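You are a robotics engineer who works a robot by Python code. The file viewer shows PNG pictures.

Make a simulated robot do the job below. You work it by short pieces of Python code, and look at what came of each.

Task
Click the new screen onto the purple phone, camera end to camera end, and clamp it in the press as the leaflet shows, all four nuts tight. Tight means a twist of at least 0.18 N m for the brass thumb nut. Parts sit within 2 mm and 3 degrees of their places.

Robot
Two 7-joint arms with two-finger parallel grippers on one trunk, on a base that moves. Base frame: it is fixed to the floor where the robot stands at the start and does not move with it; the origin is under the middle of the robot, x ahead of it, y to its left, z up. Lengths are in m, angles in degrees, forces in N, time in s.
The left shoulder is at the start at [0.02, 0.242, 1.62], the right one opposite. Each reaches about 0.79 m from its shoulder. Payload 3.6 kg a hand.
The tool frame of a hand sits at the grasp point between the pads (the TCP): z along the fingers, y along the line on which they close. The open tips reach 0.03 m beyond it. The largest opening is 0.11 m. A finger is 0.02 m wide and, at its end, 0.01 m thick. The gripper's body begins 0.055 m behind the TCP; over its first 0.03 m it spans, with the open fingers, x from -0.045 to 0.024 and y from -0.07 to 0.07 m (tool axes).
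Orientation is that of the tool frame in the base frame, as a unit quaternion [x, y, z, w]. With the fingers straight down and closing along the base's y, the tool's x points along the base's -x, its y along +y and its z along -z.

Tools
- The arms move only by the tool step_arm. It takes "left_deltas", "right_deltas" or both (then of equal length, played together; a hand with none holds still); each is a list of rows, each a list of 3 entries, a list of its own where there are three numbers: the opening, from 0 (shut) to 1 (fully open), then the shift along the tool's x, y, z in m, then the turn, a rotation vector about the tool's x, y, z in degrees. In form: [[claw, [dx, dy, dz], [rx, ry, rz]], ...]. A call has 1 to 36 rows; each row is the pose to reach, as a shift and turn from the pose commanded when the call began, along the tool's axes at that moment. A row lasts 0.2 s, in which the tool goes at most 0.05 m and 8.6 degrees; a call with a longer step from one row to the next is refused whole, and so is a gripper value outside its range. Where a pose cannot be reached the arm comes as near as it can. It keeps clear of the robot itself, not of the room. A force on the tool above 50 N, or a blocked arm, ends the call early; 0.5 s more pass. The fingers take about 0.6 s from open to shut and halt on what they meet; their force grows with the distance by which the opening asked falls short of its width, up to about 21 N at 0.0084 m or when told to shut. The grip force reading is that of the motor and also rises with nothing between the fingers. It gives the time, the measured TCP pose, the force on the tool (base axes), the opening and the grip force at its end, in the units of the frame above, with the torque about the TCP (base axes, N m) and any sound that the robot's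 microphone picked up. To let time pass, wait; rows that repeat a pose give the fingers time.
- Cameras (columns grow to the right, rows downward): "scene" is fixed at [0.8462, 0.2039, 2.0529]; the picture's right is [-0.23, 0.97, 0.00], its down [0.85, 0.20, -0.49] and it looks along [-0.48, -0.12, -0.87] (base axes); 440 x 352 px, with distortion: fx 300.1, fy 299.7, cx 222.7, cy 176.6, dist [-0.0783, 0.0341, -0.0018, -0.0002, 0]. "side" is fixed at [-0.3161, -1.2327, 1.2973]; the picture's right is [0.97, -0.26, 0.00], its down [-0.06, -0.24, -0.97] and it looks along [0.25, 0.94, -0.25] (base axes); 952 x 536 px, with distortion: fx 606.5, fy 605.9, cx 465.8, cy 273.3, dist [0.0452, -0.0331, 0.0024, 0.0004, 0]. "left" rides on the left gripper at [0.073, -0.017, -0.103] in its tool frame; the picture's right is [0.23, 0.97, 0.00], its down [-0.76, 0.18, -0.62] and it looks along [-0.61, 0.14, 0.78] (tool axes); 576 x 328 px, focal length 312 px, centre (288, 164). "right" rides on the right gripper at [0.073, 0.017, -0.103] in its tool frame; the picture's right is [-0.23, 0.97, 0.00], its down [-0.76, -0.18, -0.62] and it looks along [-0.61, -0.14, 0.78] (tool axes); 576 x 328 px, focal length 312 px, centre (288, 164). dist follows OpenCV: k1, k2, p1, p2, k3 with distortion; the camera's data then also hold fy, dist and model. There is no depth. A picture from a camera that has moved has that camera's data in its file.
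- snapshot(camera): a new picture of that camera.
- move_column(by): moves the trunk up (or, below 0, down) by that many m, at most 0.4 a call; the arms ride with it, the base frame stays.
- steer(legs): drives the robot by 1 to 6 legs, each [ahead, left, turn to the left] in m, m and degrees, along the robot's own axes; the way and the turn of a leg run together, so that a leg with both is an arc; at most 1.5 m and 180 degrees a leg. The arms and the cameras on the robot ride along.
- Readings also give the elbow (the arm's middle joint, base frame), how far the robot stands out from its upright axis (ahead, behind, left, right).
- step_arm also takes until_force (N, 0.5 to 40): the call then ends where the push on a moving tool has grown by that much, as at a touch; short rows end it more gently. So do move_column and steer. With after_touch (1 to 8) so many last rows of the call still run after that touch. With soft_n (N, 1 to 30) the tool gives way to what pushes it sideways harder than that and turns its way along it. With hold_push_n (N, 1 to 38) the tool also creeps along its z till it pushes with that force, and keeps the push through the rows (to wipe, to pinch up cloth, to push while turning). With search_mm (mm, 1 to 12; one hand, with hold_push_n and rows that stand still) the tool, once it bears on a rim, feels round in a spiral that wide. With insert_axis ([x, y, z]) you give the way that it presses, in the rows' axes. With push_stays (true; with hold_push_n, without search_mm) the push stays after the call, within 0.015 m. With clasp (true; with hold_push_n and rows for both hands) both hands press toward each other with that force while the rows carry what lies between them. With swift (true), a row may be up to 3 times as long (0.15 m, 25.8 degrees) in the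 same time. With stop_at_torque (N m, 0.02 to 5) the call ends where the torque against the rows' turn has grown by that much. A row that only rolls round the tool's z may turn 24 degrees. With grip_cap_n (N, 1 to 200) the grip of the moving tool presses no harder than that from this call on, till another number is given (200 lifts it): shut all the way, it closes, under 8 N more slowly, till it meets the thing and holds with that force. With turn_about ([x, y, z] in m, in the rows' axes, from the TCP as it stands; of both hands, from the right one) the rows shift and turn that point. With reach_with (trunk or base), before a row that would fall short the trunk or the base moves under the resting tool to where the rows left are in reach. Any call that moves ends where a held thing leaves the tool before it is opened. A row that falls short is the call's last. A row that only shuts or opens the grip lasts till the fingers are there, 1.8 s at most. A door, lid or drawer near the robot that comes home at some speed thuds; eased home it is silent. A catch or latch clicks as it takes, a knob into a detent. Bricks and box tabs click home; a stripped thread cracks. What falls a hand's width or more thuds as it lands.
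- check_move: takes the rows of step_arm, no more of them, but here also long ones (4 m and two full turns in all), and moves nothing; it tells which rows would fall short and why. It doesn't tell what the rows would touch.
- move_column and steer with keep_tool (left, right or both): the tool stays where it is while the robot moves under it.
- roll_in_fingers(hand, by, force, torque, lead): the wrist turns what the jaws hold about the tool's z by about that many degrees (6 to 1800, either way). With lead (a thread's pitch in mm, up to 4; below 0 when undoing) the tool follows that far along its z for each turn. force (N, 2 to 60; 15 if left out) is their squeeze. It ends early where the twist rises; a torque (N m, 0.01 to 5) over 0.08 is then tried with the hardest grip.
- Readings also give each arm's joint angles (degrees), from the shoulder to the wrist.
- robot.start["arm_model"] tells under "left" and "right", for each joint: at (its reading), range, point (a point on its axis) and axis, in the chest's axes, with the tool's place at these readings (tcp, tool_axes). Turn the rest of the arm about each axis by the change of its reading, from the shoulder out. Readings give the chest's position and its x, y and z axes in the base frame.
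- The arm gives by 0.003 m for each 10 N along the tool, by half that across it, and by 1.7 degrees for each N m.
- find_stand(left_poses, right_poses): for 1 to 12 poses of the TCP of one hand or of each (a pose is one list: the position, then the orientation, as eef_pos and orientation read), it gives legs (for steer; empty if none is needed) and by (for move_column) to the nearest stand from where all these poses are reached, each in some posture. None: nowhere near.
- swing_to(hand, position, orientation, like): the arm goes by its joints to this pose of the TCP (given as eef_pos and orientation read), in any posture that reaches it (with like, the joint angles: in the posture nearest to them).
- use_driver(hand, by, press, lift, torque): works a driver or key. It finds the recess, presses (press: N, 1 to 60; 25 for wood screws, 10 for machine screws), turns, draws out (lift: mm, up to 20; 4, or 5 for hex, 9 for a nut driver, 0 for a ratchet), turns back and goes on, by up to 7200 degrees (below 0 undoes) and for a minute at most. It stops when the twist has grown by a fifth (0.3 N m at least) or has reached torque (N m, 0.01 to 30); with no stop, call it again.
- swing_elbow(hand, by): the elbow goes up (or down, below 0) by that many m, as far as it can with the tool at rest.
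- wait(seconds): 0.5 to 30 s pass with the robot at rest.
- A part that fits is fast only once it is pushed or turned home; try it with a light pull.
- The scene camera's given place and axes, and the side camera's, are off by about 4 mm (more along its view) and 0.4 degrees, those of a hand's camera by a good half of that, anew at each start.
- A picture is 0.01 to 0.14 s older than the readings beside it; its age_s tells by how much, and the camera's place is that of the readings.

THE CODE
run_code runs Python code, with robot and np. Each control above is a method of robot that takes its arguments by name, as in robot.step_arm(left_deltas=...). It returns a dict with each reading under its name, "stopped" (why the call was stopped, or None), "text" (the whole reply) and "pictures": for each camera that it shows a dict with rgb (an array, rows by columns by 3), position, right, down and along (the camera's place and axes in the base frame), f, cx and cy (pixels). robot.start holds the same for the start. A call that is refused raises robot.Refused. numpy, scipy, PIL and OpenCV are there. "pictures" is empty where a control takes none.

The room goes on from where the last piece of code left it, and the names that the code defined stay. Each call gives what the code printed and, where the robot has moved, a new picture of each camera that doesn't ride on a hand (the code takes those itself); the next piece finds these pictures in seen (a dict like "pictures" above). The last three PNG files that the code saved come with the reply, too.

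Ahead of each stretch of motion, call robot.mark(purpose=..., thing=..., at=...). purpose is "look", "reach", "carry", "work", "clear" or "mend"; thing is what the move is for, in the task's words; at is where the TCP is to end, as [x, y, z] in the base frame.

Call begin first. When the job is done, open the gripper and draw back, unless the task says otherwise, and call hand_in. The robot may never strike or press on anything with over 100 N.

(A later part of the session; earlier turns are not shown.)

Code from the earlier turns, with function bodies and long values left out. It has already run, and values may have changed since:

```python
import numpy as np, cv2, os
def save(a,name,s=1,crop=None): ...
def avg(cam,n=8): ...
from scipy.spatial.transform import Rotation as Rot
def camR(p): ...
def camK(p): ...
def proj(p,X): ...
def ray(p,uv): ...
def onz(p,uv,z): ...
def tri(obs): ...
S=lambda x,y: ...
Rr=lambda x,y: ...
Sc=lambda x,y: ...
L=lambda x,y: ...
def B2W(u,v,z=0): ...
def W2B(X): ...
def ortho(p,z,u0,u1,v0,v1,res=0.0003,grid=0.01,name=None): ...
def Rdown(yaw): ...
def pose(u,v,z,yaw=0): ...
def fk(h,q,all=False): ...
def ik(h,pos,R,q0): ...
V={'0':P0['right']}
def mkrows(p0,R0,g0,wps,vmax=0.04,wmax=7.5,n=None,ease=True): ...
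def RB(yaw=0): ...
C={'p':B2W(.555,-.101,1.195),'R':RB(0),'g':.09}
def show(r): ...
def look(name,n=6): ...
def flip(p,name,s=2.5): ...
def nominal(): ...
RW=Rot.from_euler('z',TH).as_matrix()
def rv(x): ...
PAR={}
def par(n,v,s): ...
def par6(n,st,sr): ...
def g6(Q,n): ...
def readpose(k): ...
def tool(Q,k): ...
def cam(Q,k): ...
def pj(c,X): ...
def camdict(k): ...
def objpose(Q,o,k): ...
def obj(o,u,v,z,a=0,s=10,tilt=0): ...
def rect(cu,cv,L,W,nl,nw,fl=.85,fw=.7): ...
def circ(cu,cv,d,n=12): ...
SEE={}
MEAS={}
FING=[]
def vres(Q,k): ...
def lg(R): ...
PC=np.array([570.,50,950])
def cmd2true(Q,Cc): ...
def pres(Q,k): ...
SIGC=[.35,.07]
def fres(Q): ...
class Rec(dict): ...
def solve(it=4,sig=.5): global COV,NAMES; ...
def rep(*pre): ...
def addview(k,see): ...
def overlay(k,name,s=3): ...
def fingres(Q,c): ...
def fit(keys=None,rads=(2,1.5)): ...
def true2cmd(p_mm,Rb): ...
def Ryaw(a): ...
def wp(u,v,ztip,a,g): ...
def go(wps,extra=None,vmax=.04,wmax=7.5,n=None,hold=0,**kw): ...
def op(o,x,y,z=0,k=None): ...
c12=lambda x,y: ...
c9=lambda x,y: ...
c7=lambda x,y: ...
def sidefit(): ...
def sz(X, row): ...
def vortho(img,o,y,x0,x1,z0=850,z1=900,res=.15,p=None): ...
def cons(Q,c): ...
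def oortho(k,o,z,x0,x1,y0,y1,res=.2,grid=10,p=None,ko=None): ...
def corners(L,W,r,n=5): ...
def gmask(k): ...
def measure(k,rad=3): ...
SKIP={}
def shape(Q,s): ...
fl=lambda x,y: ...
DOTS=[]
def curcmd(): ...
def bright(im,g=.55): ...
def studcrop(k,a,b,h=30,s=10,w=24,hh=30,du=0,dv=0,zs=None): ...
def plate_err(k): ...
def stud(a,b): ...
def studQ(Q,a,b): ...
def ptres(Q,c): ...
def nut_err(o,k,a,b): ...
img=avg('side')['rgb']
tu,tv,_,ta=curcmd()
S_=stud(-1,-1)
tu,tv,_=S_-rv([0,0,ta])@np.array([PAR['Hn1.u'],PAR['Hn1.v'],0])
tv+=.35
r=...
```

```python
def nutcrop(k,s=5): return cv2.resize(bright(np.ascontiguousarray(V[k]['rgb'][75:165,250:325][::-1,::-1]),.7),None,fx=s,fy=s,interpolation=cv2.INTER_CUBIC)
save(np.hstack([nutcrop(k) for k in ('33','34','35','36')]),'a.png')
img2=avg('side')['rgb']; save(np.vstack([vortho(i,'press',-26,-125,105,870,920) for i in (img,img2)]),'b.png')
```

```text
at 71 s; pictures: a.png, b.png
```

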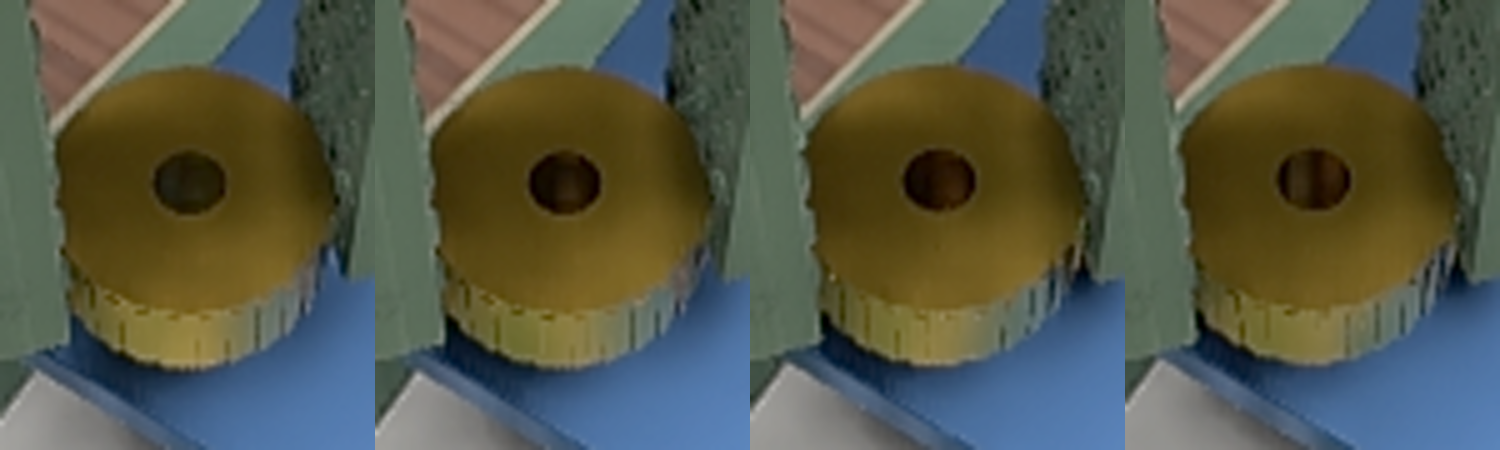

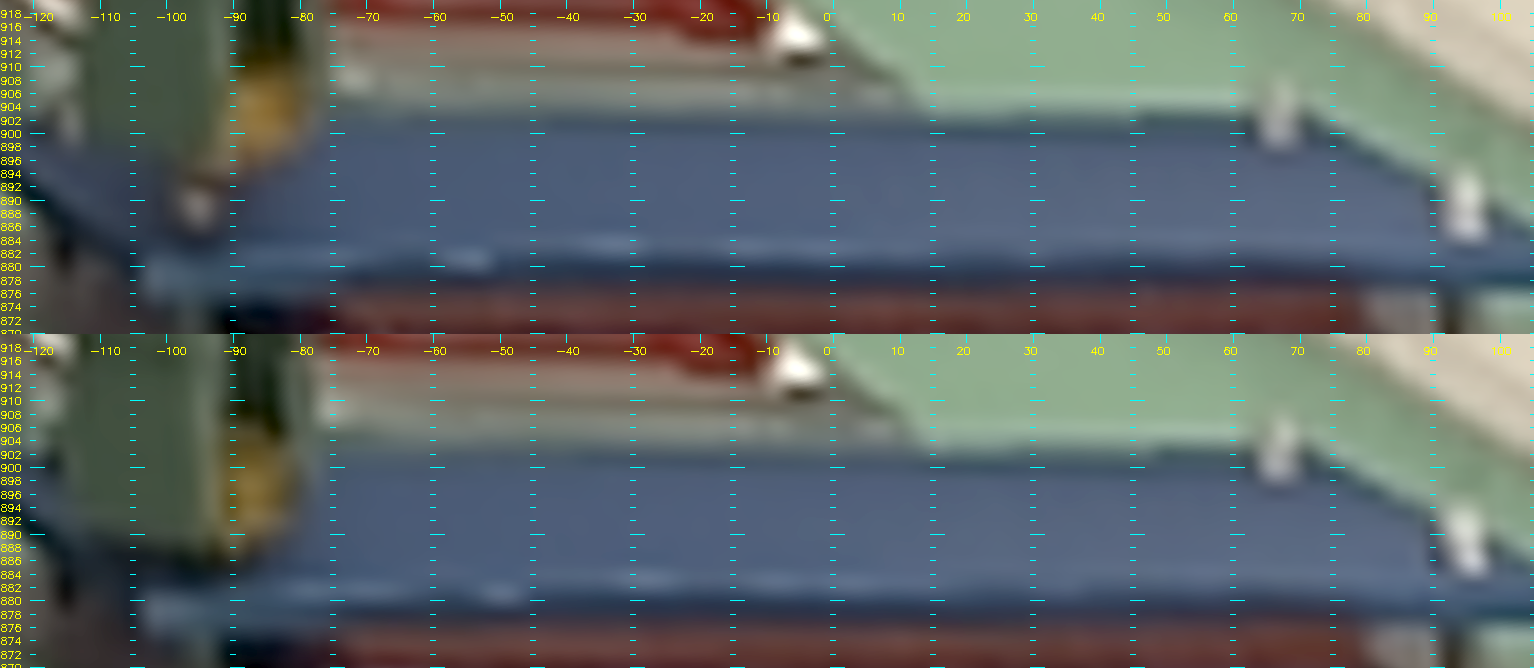

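```python
tu-=.2; tv+=.3
r=go([wp(tu,tv,895.0,ta,0)],n=1,hold=2)
look('37'); V['37']['C']=None; addview('37',SEE['33']); SKIP['37']=SKIP['29']
fit(['37'],(4,2,1.5)); e=nut_err('Hn1','37',-1,-1)
save(np.hstack([nutcrop(k) for k in ('33','35','36','37')]),'a.png')
img2=avg('side')['rgb']; save(np.vstack([vortho(i,'press',-26,-125,105,870,920) for i in (img,img2)]),'b.png')
```

```text
t 71.2 stop None | uvz [0.4792 0.2155 0.9218] cmd [0.479  0.2136 0.9211] rot [-0.22 -0.06 -0.22] F [-1.6, -0.1, 4.6] T [0.02, 0.0, 0.0] w 0.0242 21.0 q [10.6, 24.2, -44.5, 106.2, 62.8, -116.9, -39.3]
['right_mean force: [-1.26, 0.0, 3.58]', "right joints allow a turn about the tool's z of: [120.0, -140.0]"]
nut bottom - stud top [-0.59  0.88 -5.9 ] tool [478.6374 215.1405 922.3248] cmd [479.0895 214.8272 920.9898]
at 71 s; pictures: scene, side, a.png, b.png
```

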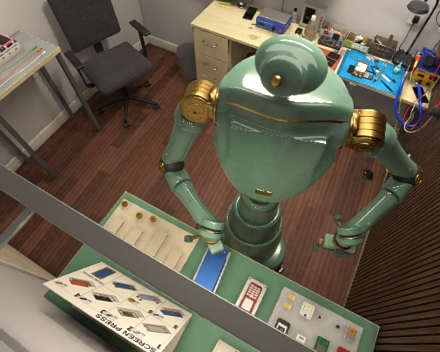

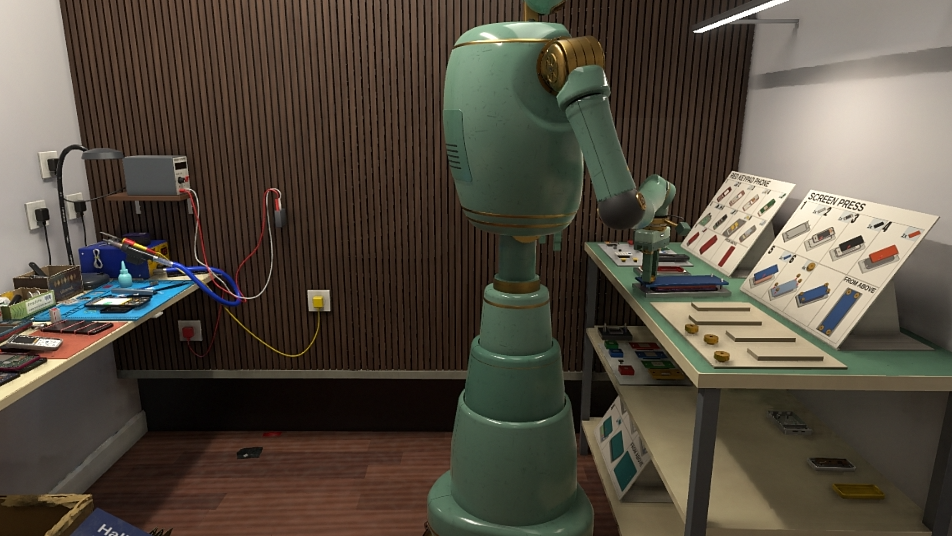

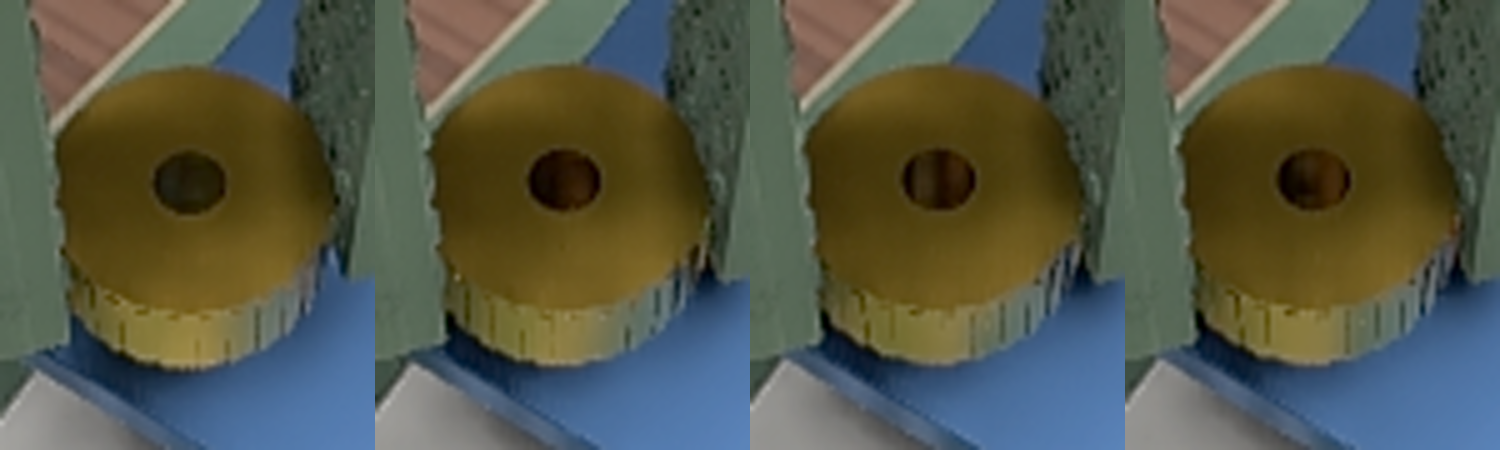

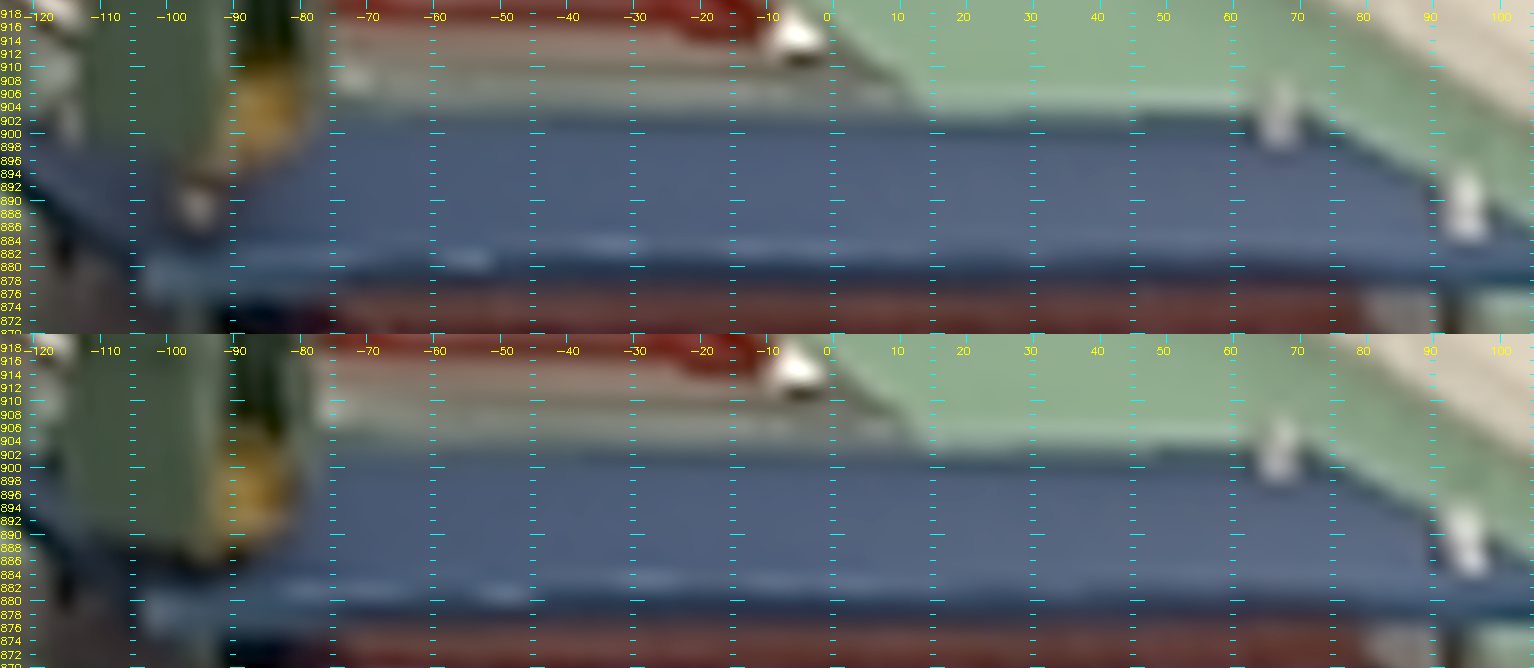

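```python
r=robot.roll_in_fingers(hand='right',by=360,force=15,lead=0.8); show(r); print(r['text'])
look('38'); V['38']['C']=None; S_=stud(-1,-1); obj('m38',S_[0]-.5,S_[1]+.7,902,0,2); par('m38.u',S_[0]-.6,.1); par('m38.v',S_[1]+.8,.1)
addview('38',[('m38','nut')]+SEE['33'][1:]); SKIP['38']=SKIP['29']
fit(['38'],(4,2,1.5)); rep('m38'); print(tool(PAR,'38')); overlay('38','a.png',2.5)
img3=avg('side')['rgb']; save(np.vstack([vortho(i,'press',-26,-125,105,870,920) for i in (img2,img3)]),'b.png')
```

```text
t 87.2 stop None | uvz [0.4804 0.213  0.9235] cmd [0.479  0.2136 0.9211] rot [ 0.5   0.09 -0.07] F [-0.7, 0.3, -0.4] T [-0.03, -0.01, 0.0] w 0.0386 0.1 q [22.8, 32.9, -61.3, 106.2, 67.9, -105.7, -32.9]
['right_mean force: [-0.52, 0.04, -1.39]', 'fingers rolled: 360.0', 'strokes: 4']
t: 87.2
left_eef_pos: [0.4359, 0.5486, 0.9182]
left_orientation: [-0.001, 1.0, 0.0, 0.0]
left_force: [-0.6, -0.7, -0.4]
left_mean force: [-0.1, 0.17, -0.3]
left_torque: [-0.04, -0.02, 0.02]
left_grip_width: 0.1097
left_grip_force: 0.1
left_joint angles: [-14.4, 49.9, -26.1, 119.0, 61.7, -94.1, 67.4]
left_elbow: [0.2082, 0.7088, 1.1872]
right_eef_pos: [0.518, 0.0886, 0.9235]
right_orientation: [0.89, -0.456, -0.003, -0.004]
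right_force: [-0.7, 0.3, -0.4]
right_mean force: [-0.52, 0.04, -1.39]
right_torque: [-0.03, -0.01, 0.0]
right_grip_width: 0.0386
right_grip_force: 0.1
right_joint angles: [22.8, 32.9, -61.3, 106.2, 67.9, -105.7, -32.9]
right_elbow: [0.3532, -0.1527, 1.1474]
trunk travel left (down, up): [-0.513, 0.25]
robot x, y, heading: [0.2113, 0.2364, 0.3]
stands out: [0.363, 0.316, 0.551, 0.462]
chest position: [0.2242, 0.2376, 1.4006]
chest axes: [[0.9997, 0.0032, -0.0238], [-0.0032, 1.0, -0.0001], [0.0238, 0.0002, 0.9997]]
fingers rolled: 360.0
strokes: 4
m38.u=479.12(0.09) m38.v=215.17(0.10) m38.z=902.23(0.34) m38.a=-0.01(5.00)
(array([480.4721, 213.9062, 922.3546]), array([[ 0.7647, -0.6444, -0.0019],
       [-0.6444, -0.7646,  0.0086],
       [-0.007 , -0.0054, -1.    ]]))
at 87 s; pictures: scene, side, a.png, b.png
```

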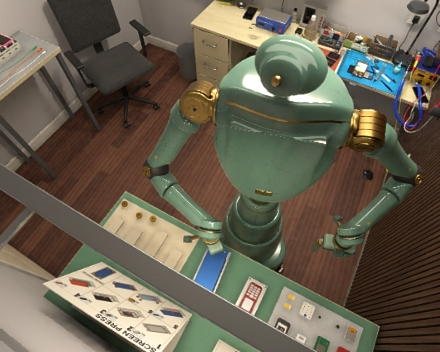

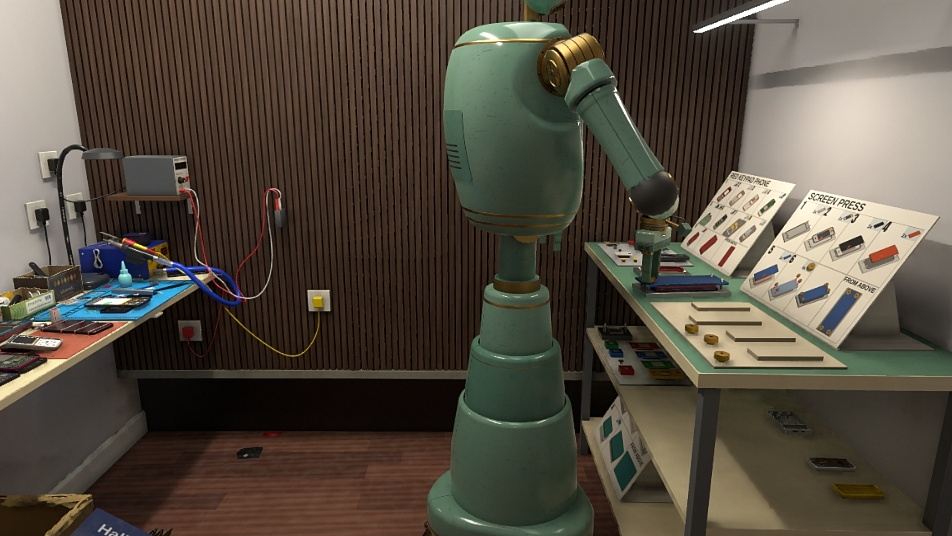

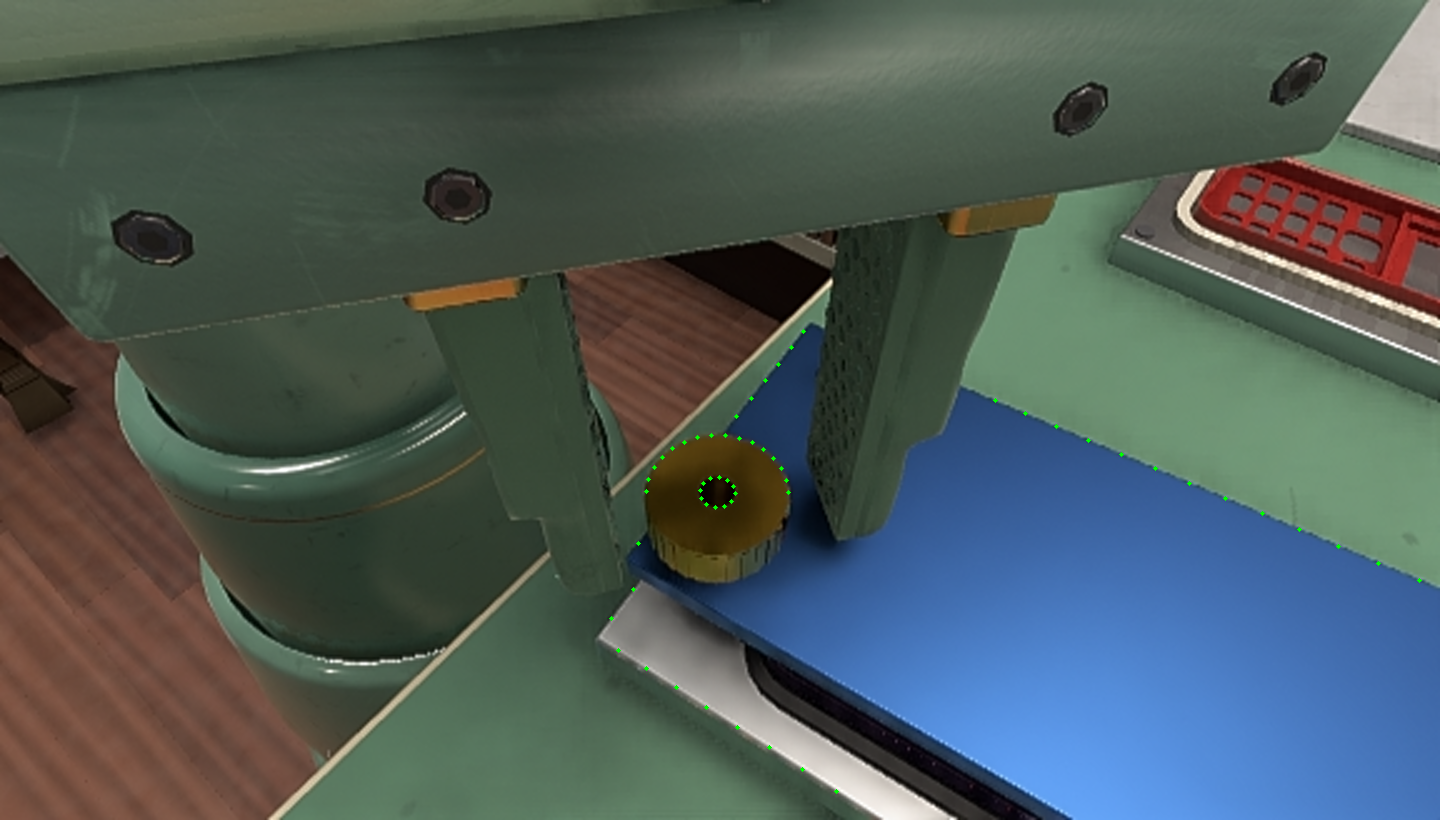

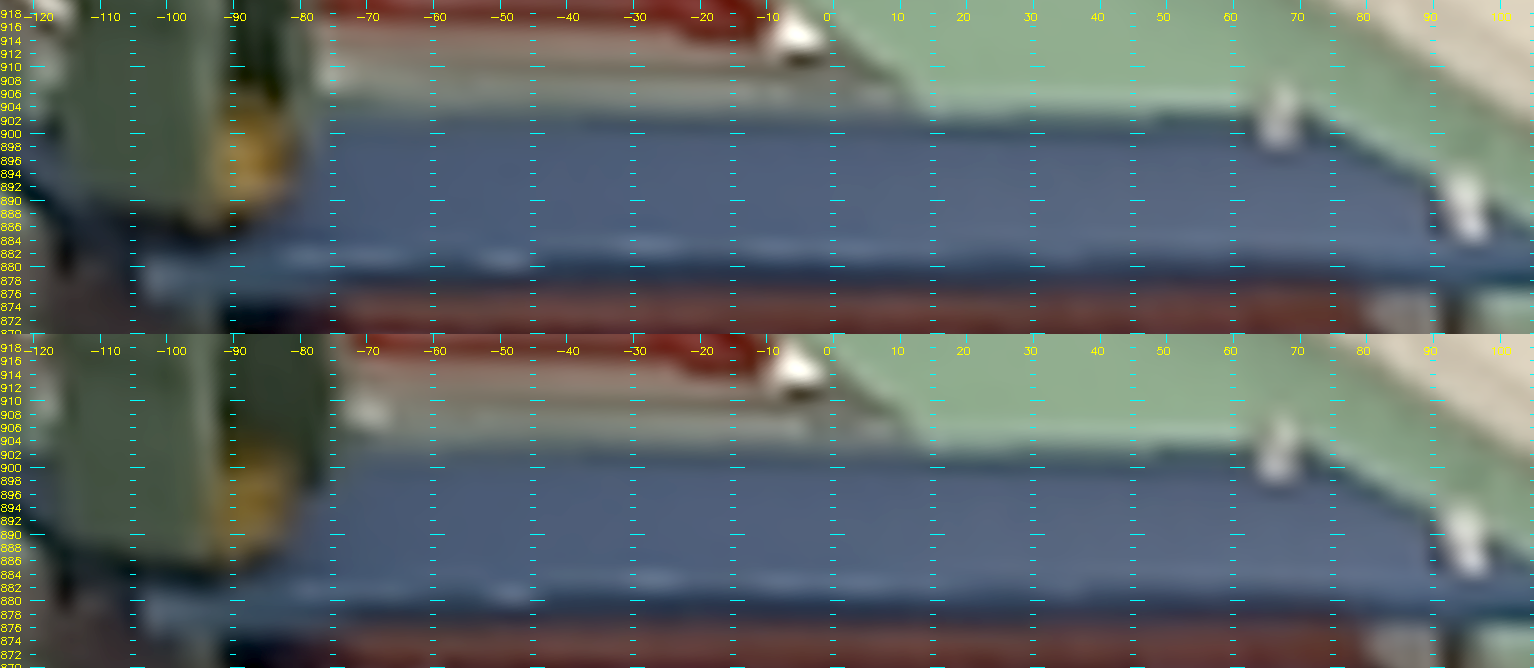

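```python
PIV={'':PC}
def cmd2true(Q,Cc):
    s=Cc.get('seg',''); t,E=g6(Q,'E'+s); return PIV[s]+t+E@(W2B(Cc['p'])*1000-PIV[s]),E@RW.T@Cc['R'].as_matrix()
def true2cmd(p_mm,Rb):
    s=C.get('seg',''); t,E=g6(PAR,'E'+s); return RW@(PIV[s]+E.T@(np.array(p_mm,float)-PIV[s]-t))/1000,Rot.from_matrix(RW@E.T@Rb)
def anchor(k):
    p,R=tool(PAR,k); PIV[k]=p.copy(); par6('E'+k,2,.5)
    C.update(p=RW@p/1000,R=Rot.from_matrix(RW@R),g=V[k]['r']['right_grip_width'],seg=k); V[k]['C']=dict(C)
SIGC[:]=[.5,.15]
anchor('38')
tu,tv=479.1,214.7
r=go([wp(tu,tv,895.6,140,34)],n=1)
look('39'); addview('39',SEE['38']); SKIP['39']=SKIP['29']; fit(['39'],(4,2,1.5)); rep('E38','m38'); print(tool(PAR,'39'))
```

```text
t 87.8 stop None | uvz [0.4795 0.215  0.9203] cmd [0.4791 0.2147 0.9216] rot [ 0.15 -0.21 -0.16] F [0.8, -0.6, 0.3] T [-0.03, 0.01, 0.01] w 0.0337 0.0 q [22.8, 32.5, -61.6, 106.1, 67.5, -106.1, -32.3]
["right joints allow a turn about the tool's z of: [220.0, -150.0]"]
E38.x=-0.05(0.37) E38.rx=0.05(0.12) E38.y=-0.12(0.37) E38.ry=-0.08(0.11) E38.z=-0.50(0.41) E38.rz=-0.06(0.11)
m38.u=479.12(0.09) m38.v=215.17(0.09) m38.z=902.15(0.30) m38.a=0.01(5.00)
(array([479.0228, 214.4376, 920.7211]), array([[ 0.7648, -0.6443,  0.0024],
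       [-0.6443, -0.7647,  0.0013],
       [ 0.001 , -0.0026, -1.    ]]))
at 88 s; pictures: scene, side
```

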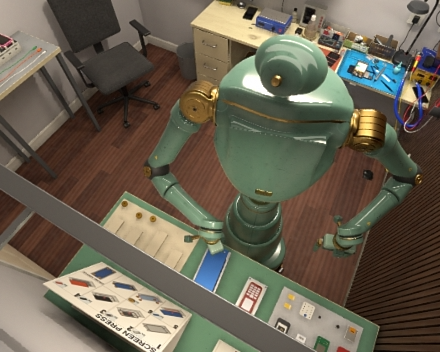

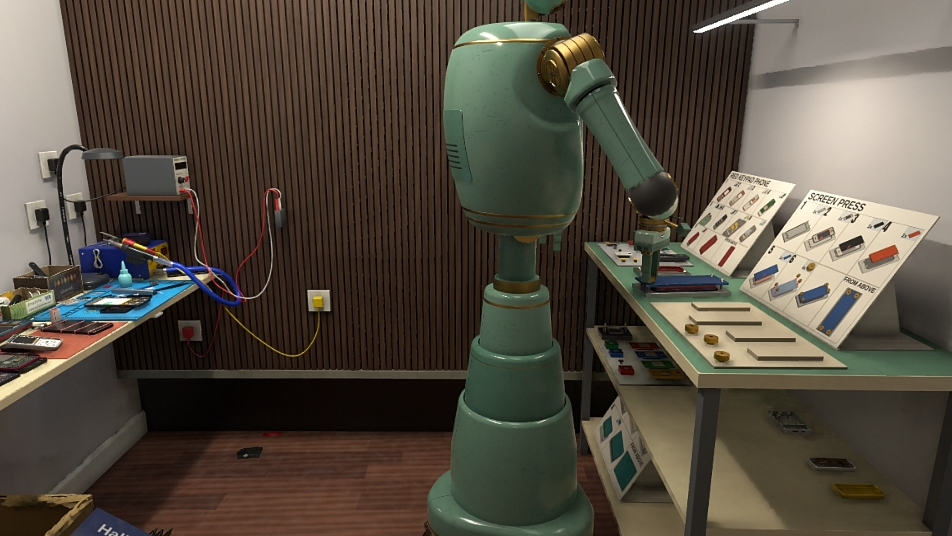

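```python
NV=[39]
def after(a,b,z,extra=(),fix=(-.3,.3),pl='pl2'):
    NV[0]+=1; k=str(NV[0]); look(k); V[k]['C']=None; S_=stud(a,b); o='m'+k
    obj(o,S_[0],S_[1],z,0,2); par(o+'.u',S_[0]+fix[0],.1); par(o+'.v',S_[1]+fix[1],.1)
    addview(k,[(o,'nut'),(pl,'plate'),('press','press')]+list(extra)); SKIP[k]=SKIP['29']
    fit([k],(4,2,1.5)); rep(o); p,R=tool(PAR,k); print(k,p,'tilt',np.degrees(R[:2,2]).round(2),'yaw',np.degrees(np.arctan2(-R[1,0],-R[0,0])).round(1)); overlay(k,'a.png',2.5); anchor(k)
    save(np.vstack([vortho(i,'press',-26,-125,115,866,912) for i in (IMG0,avg('side')['rgb'])]),'b.png'); return k
IMG0=img
r=robot.roll_in_fingers(hand='right',by=720,force=15,lead=0.8); show(r)
k=after(-1,-1,900.6,fix=(-.6,.8))
```

```text
t 113.8 stop None | uvz [0.4795 0.2121 0.9208] cmd [0.4791 0.2147 0.9216] rot [  0.72  -0.57 179.43] F [0.6, 0.3, 0.5] T [0.01, -0.04, 0.01] w 0.0376 0.2 q [3.5, 16.3, -32.7, 105.9, 57.7, -122.2, 132.8]
['right_mean force: [0.88, 1.05, -1.17]', 'fingers rolled: 720.0', 'strokes: 5']
m40.u=479.17(0.09) m40.v=215.15(0.10) m40.z=901.75(0.64) m40.a=0.01(5.00)
40 [479.2886 213.1365 920.1705] tilt [-0.53  0.27] yaw -40.6
at 114 s; pictures: scene, side, a.png, b.png
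```

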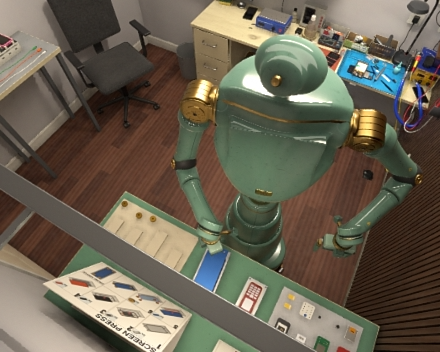

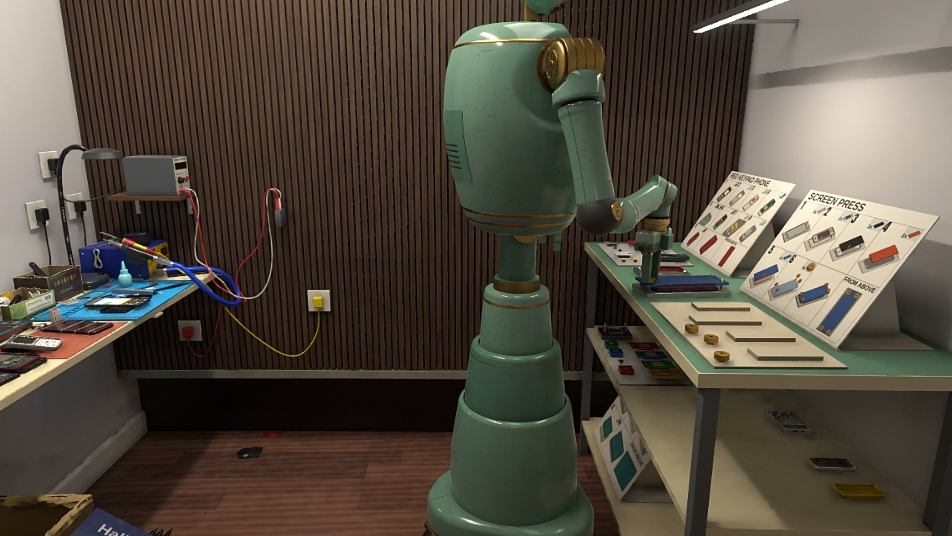

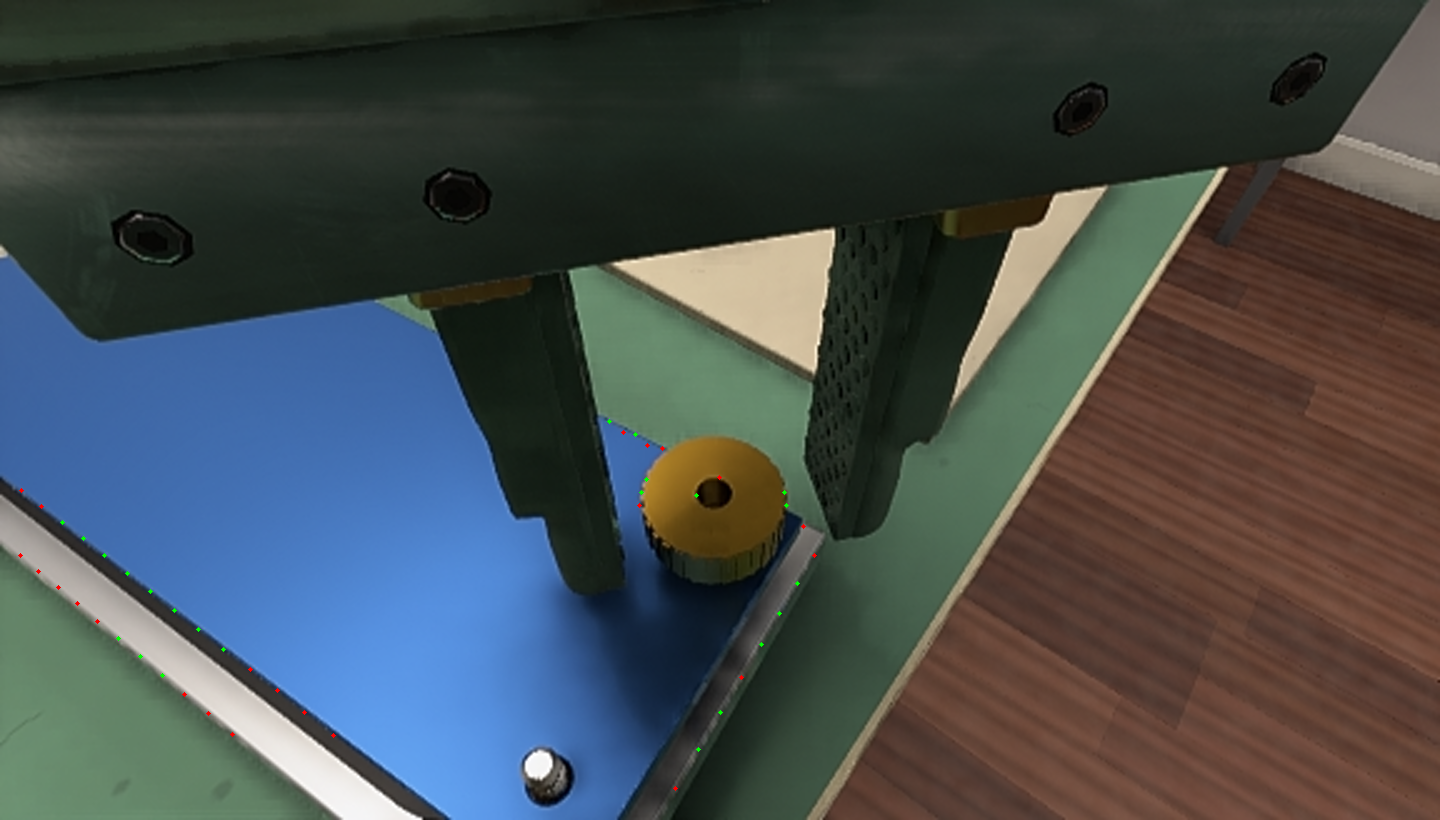

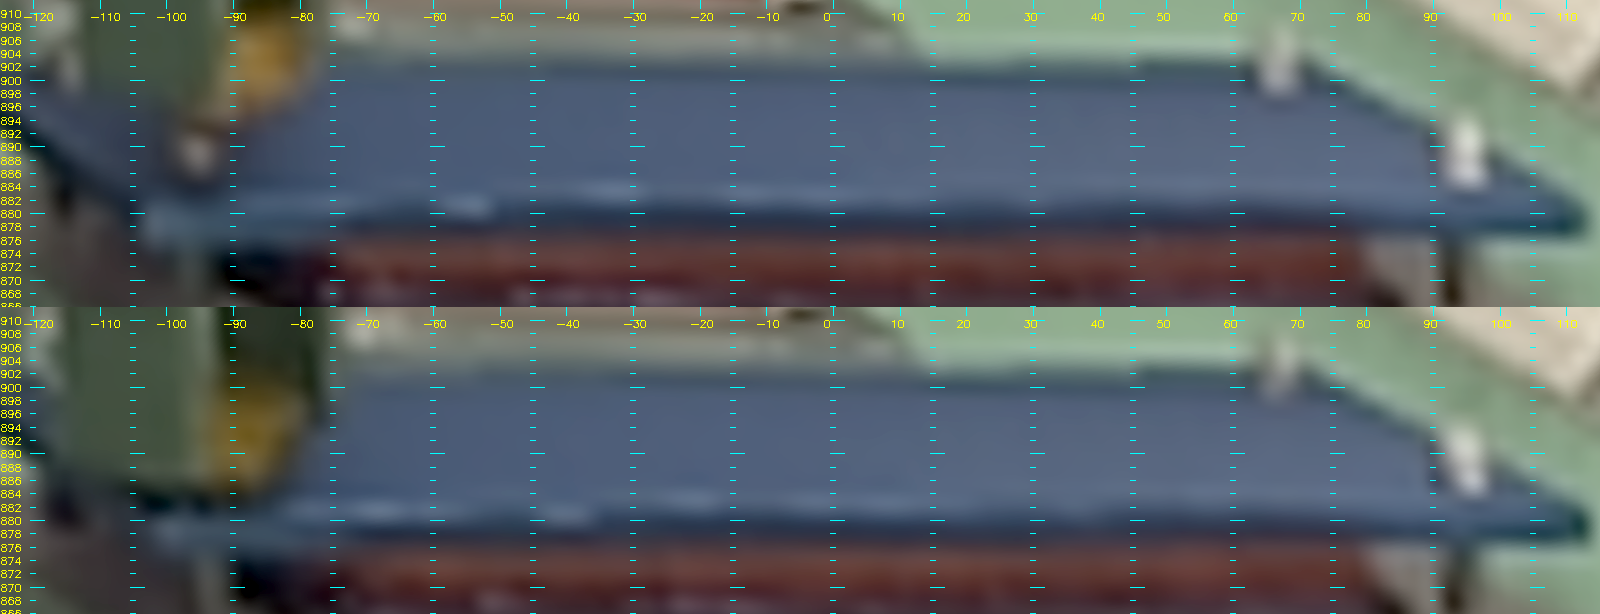

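```python
def newpress(tag,s=2):
    obj('pr'+tag,*[PAR[PRS[0]+'.'+x] for x in 'uvza'],s); par('pr'+tag+'.z',PAR['press.z'],.05); par('pr'+tag+'.a',PAR[PRS[0]+'.a'],s/2)
    obj('pl'+tag,*[PAR[PRS[1]+'.'+x] for x in 'uvza'],s); par('pl'+tag+'.z',PAR['pl2.z'],.1); par('pl'+tag+'.a',PAR[PRS[1]+'.a'],s/2)
    PRS[:]=['pr'+tag,'pl'+tag]
PRS=['press','pl2']
def skips(): return [(PRS[0],j) for j in range(1,9)]+[(PRS[1],j) for j in (1,2,3,4)]
def stud(a,b): return op(PRS[0],a*PAR['hole_u'],b*PAR['hole_v'],29.2)
newpress('40'); SEE['40']=[('m40','nut'),(PRS[1],'plate'),(PRS[0],'press'),('mat','mat')]+DOTS; SKIP['40']=skips(); V['40']['C']=None
par6('v40',.75,.12); X=W2B(onz(camdict('40'),fl(714,492),.9006))*1000; print(X); obj('m40',*X,0,1.5)
MEAS['40']=[]; solve(2)
PAR['pr40.v']-=1.5;PAR['pl40.v']-=1.5;PAR['pr40.a']+=.6;PAR['pl40.a']+=.6
fit(['40'],(6,4,2,1.5)); rep('press','pl2','pr40','pl40','m40'); print(tool(PAR,'40')[0],stud(-1,-1)); overlay('40','a.png',2.5)
img4=avg('side')['rgb']
save(np.vstack([vortho(i,'press',-49,-135,115,850,890,res=.16) for i in (IMG0,img2,img3,img4)]),'b.png')
```

```text
[481.2062 211.4257 900.6   ]
press.u=572.51(0.12) press.v=247.47(0.11) press.z=865.41(0.18) press.a=4.37(0.04)
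pl2.u=572.09(0.14) pl2.v=247.70(0.13) pl2.z=885.96(0.21) pl2.a=4.56(0.07)
pr40.u=572.48(0.33) pr40.v=246.42(0.29) pr40.z=865.47(0.05) pr40.a=5.28(0.13)
pl40.u=572.17(1.99) pl40.v=246.59(0.34) pl40.z=886.08(0.10) pl40.a=5.13(0.10)
m40.u=481.14(0.39) m40.v=211.42(0.48) m40.z=900.27(0.76) m40.a=0.00(5.00)
[479.4892 212.0328 920.9042] [480.2759 211.8458 894.6654]
at 114 s; pictures: a.png, b.png
```

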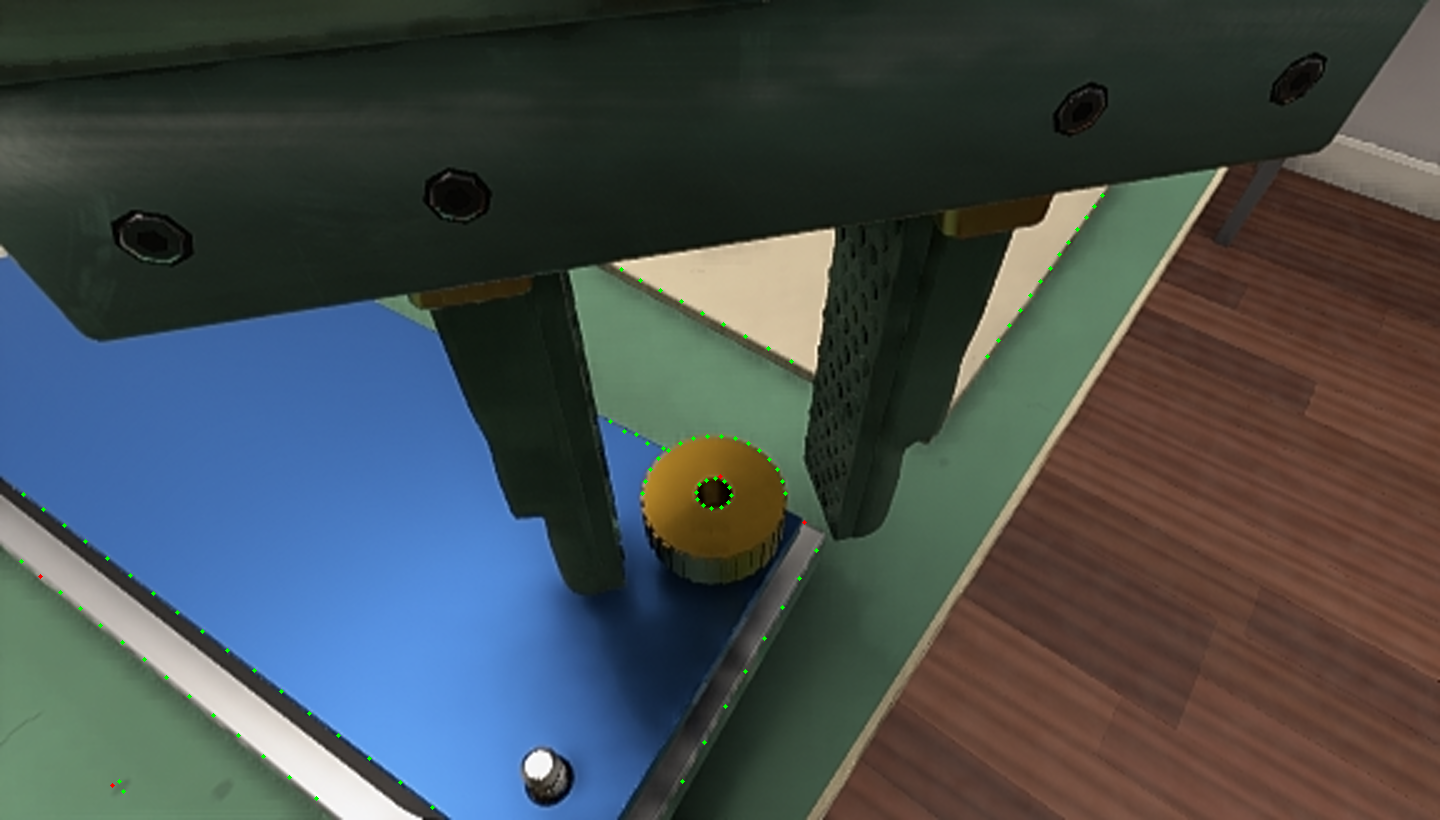

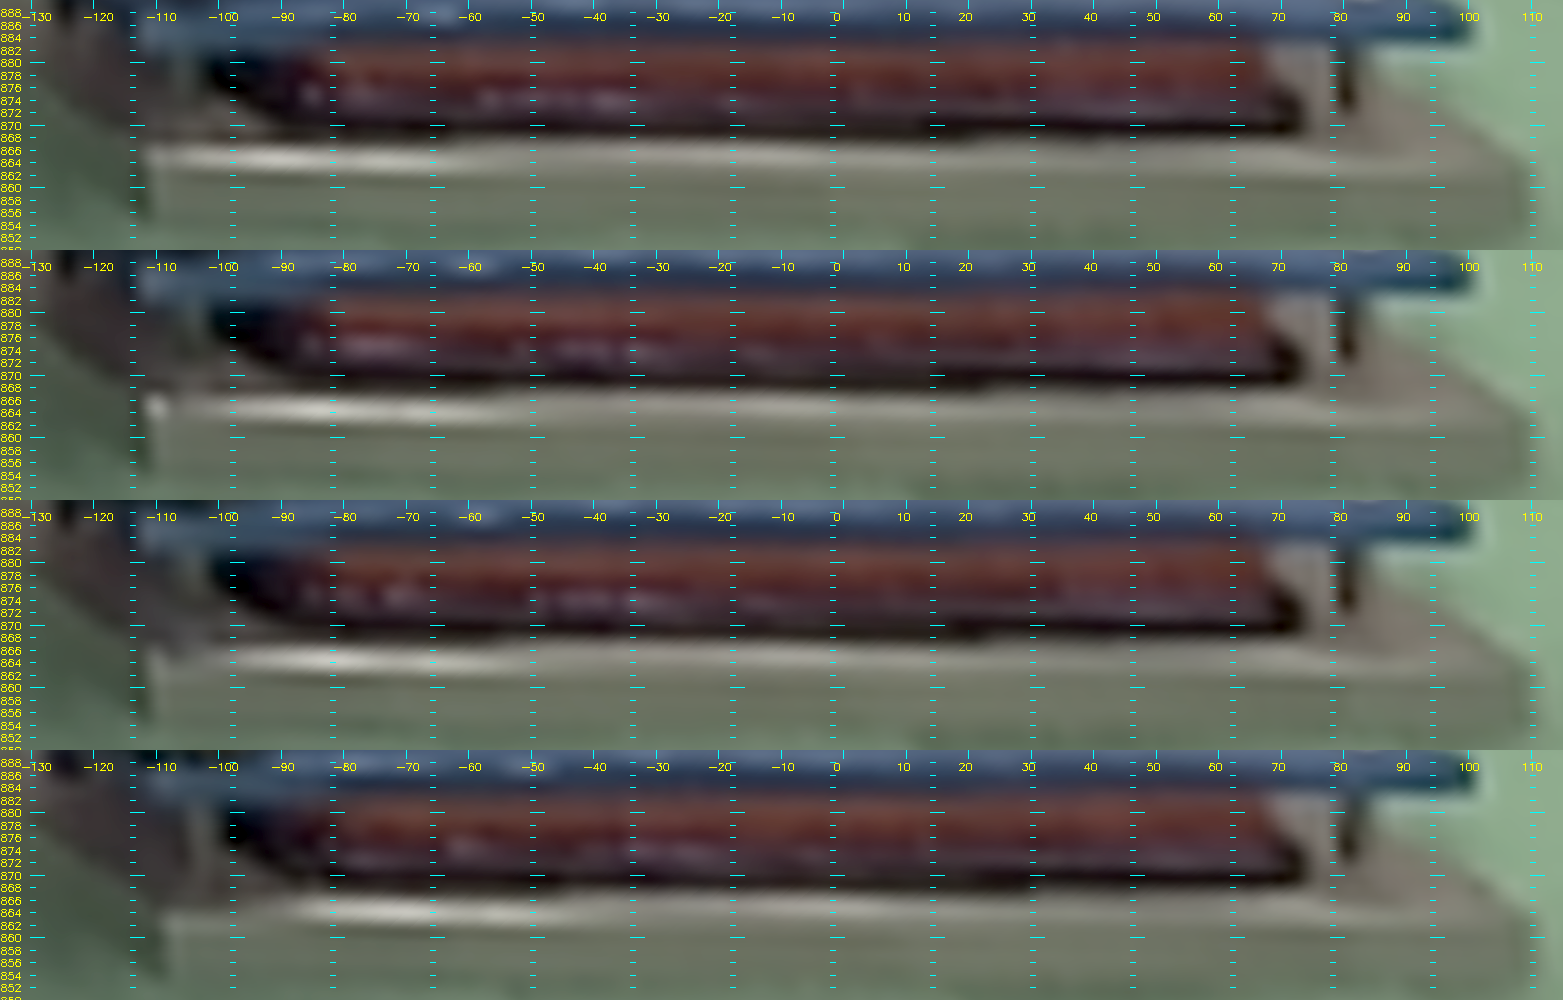

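```python
anchor('40')
S_=stud(-1,-1); tu,tv=S_[0]+.2,S_[1]-.1
r=go([wp(tu,tv,895,-33,36)],n=1,extra=[wp(tu,tv,895,y_,36) for y_ in np.linspace(-33,140,9)[1:]])
def after(a,b,z,extra=()):
    NV[0]+=1; k=str(NV[0]); look(k); V[k]['C']=None; S_=stud(a,b); o='m'+k; newpress(k,1.5)
    obj(o,S_[0],S_[1],z,0,2)
    addview(k,[(o,'nut'),(PRS[1],'plate'),(PRS[0],'press'),('mat','mat')]+DOTS[:1]+list(extra)); SKIP[k]=skips()
    TIES.append((o,PRS[0],PRS[1],a,b))
    fit([k],(6,4,2,1.5)); rep(o,*PRS); p,R=tool(PAR,k); print(k,p,'stud',stud(a,b),'tilt',np.degrees(R[:2,2]).round(2),'yaw',np.degrees(np.arctan2(-R[1,0],-R[0,0])).round(1)); overlay(k,'a.png',2.5); anchor(k)
    save(np.vstack([vortho(i,'press',-26,-125,115,866,912) for i in (IMG0,avg('side')['rgb'])]),'b.png'); return k
TIES=[]
def tieres(Q,c):
    out=[]
    for o,pr,pl,a,b in TIES:
        t,R=objpose(Q,pr,None); X=t+R@np.array([a*Q['hole_u'],b*Q['hole_v'],0])
        if o: out+=[(Q[o+'.u']-X[0])/.1,(Q[o+'.v']-X[1])/.1]
        out+=[(Q[pl+'.u']-Q[pr+'.u']+.3)/.3,(Q[pl+'.v']-Q[pr+'.v']-.2)/.25,(Q[pl+'.a']-Q[pr+'.a']-.05)/.15]
    return np.array(out)
FING[:]=[fingres,cons,ptres,tieres]; NV[0]=40
r=robot.roll_in_fingers(hand='right',by=180,force=15,lead=0.8,torque=0.26); show(r)
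k=after(-1,-1,901.4)
```

```text
t 116.1 stop None | uvz [0.4801 0.2141 0.9207] cmd [0.4805 0.2117 0.921 ] rot [-0.1  -0.2  -0.06] F [0.0, 0.2, -1.1] T [0.03, -0.01, -0.01] w 0.0376 0.1 q [27.9, 34.5, -68.5, 105.8, 68.7, -102.1, -30.1]
["right joints allow a turn about the tool's z of: [240.0, -150.0]"]
t 122.2 stop None | uvz [0.4812 0.2126 0.921 ] cmd [0.4805 0.2117 0.921 ] rot [ -0.4    0.41 179.69] F [-0.6, -0.5, -0.9] T [-0.01, 0.0, 0.0] w 0.0376 0.1 q [8.5, 22.7, -41.3, 106.0, 61.2, -117.8, 138.2]
['right_mean force: [-0.48, 0.17, -0.83]', 'fingers rolled: 180.0', 'strokes: 2']
m41.u=481.03(0.27) m41.v=211.86(0.32) m41.z=901.18(0.40) m41.a=0.06(5.00)
pr41.u=573.05(0.29) pr41.v=246.50(0.32) pr41.z=865.41(0.05) pr41.a=5.36(0.12)
pl41.u=572.74(0.41) pl41.v=246.62(0.33) pl41.z=885.97(0.10) pl41.a=5.43(0.17)
41 [480.5034 212.024  920.3358] stud [480.9649 211.8302 894.607 ] tilt [ 0.28 -0.21] yaw -40.2
at 122 s; pictures: scene, side, a.png, b.png
```

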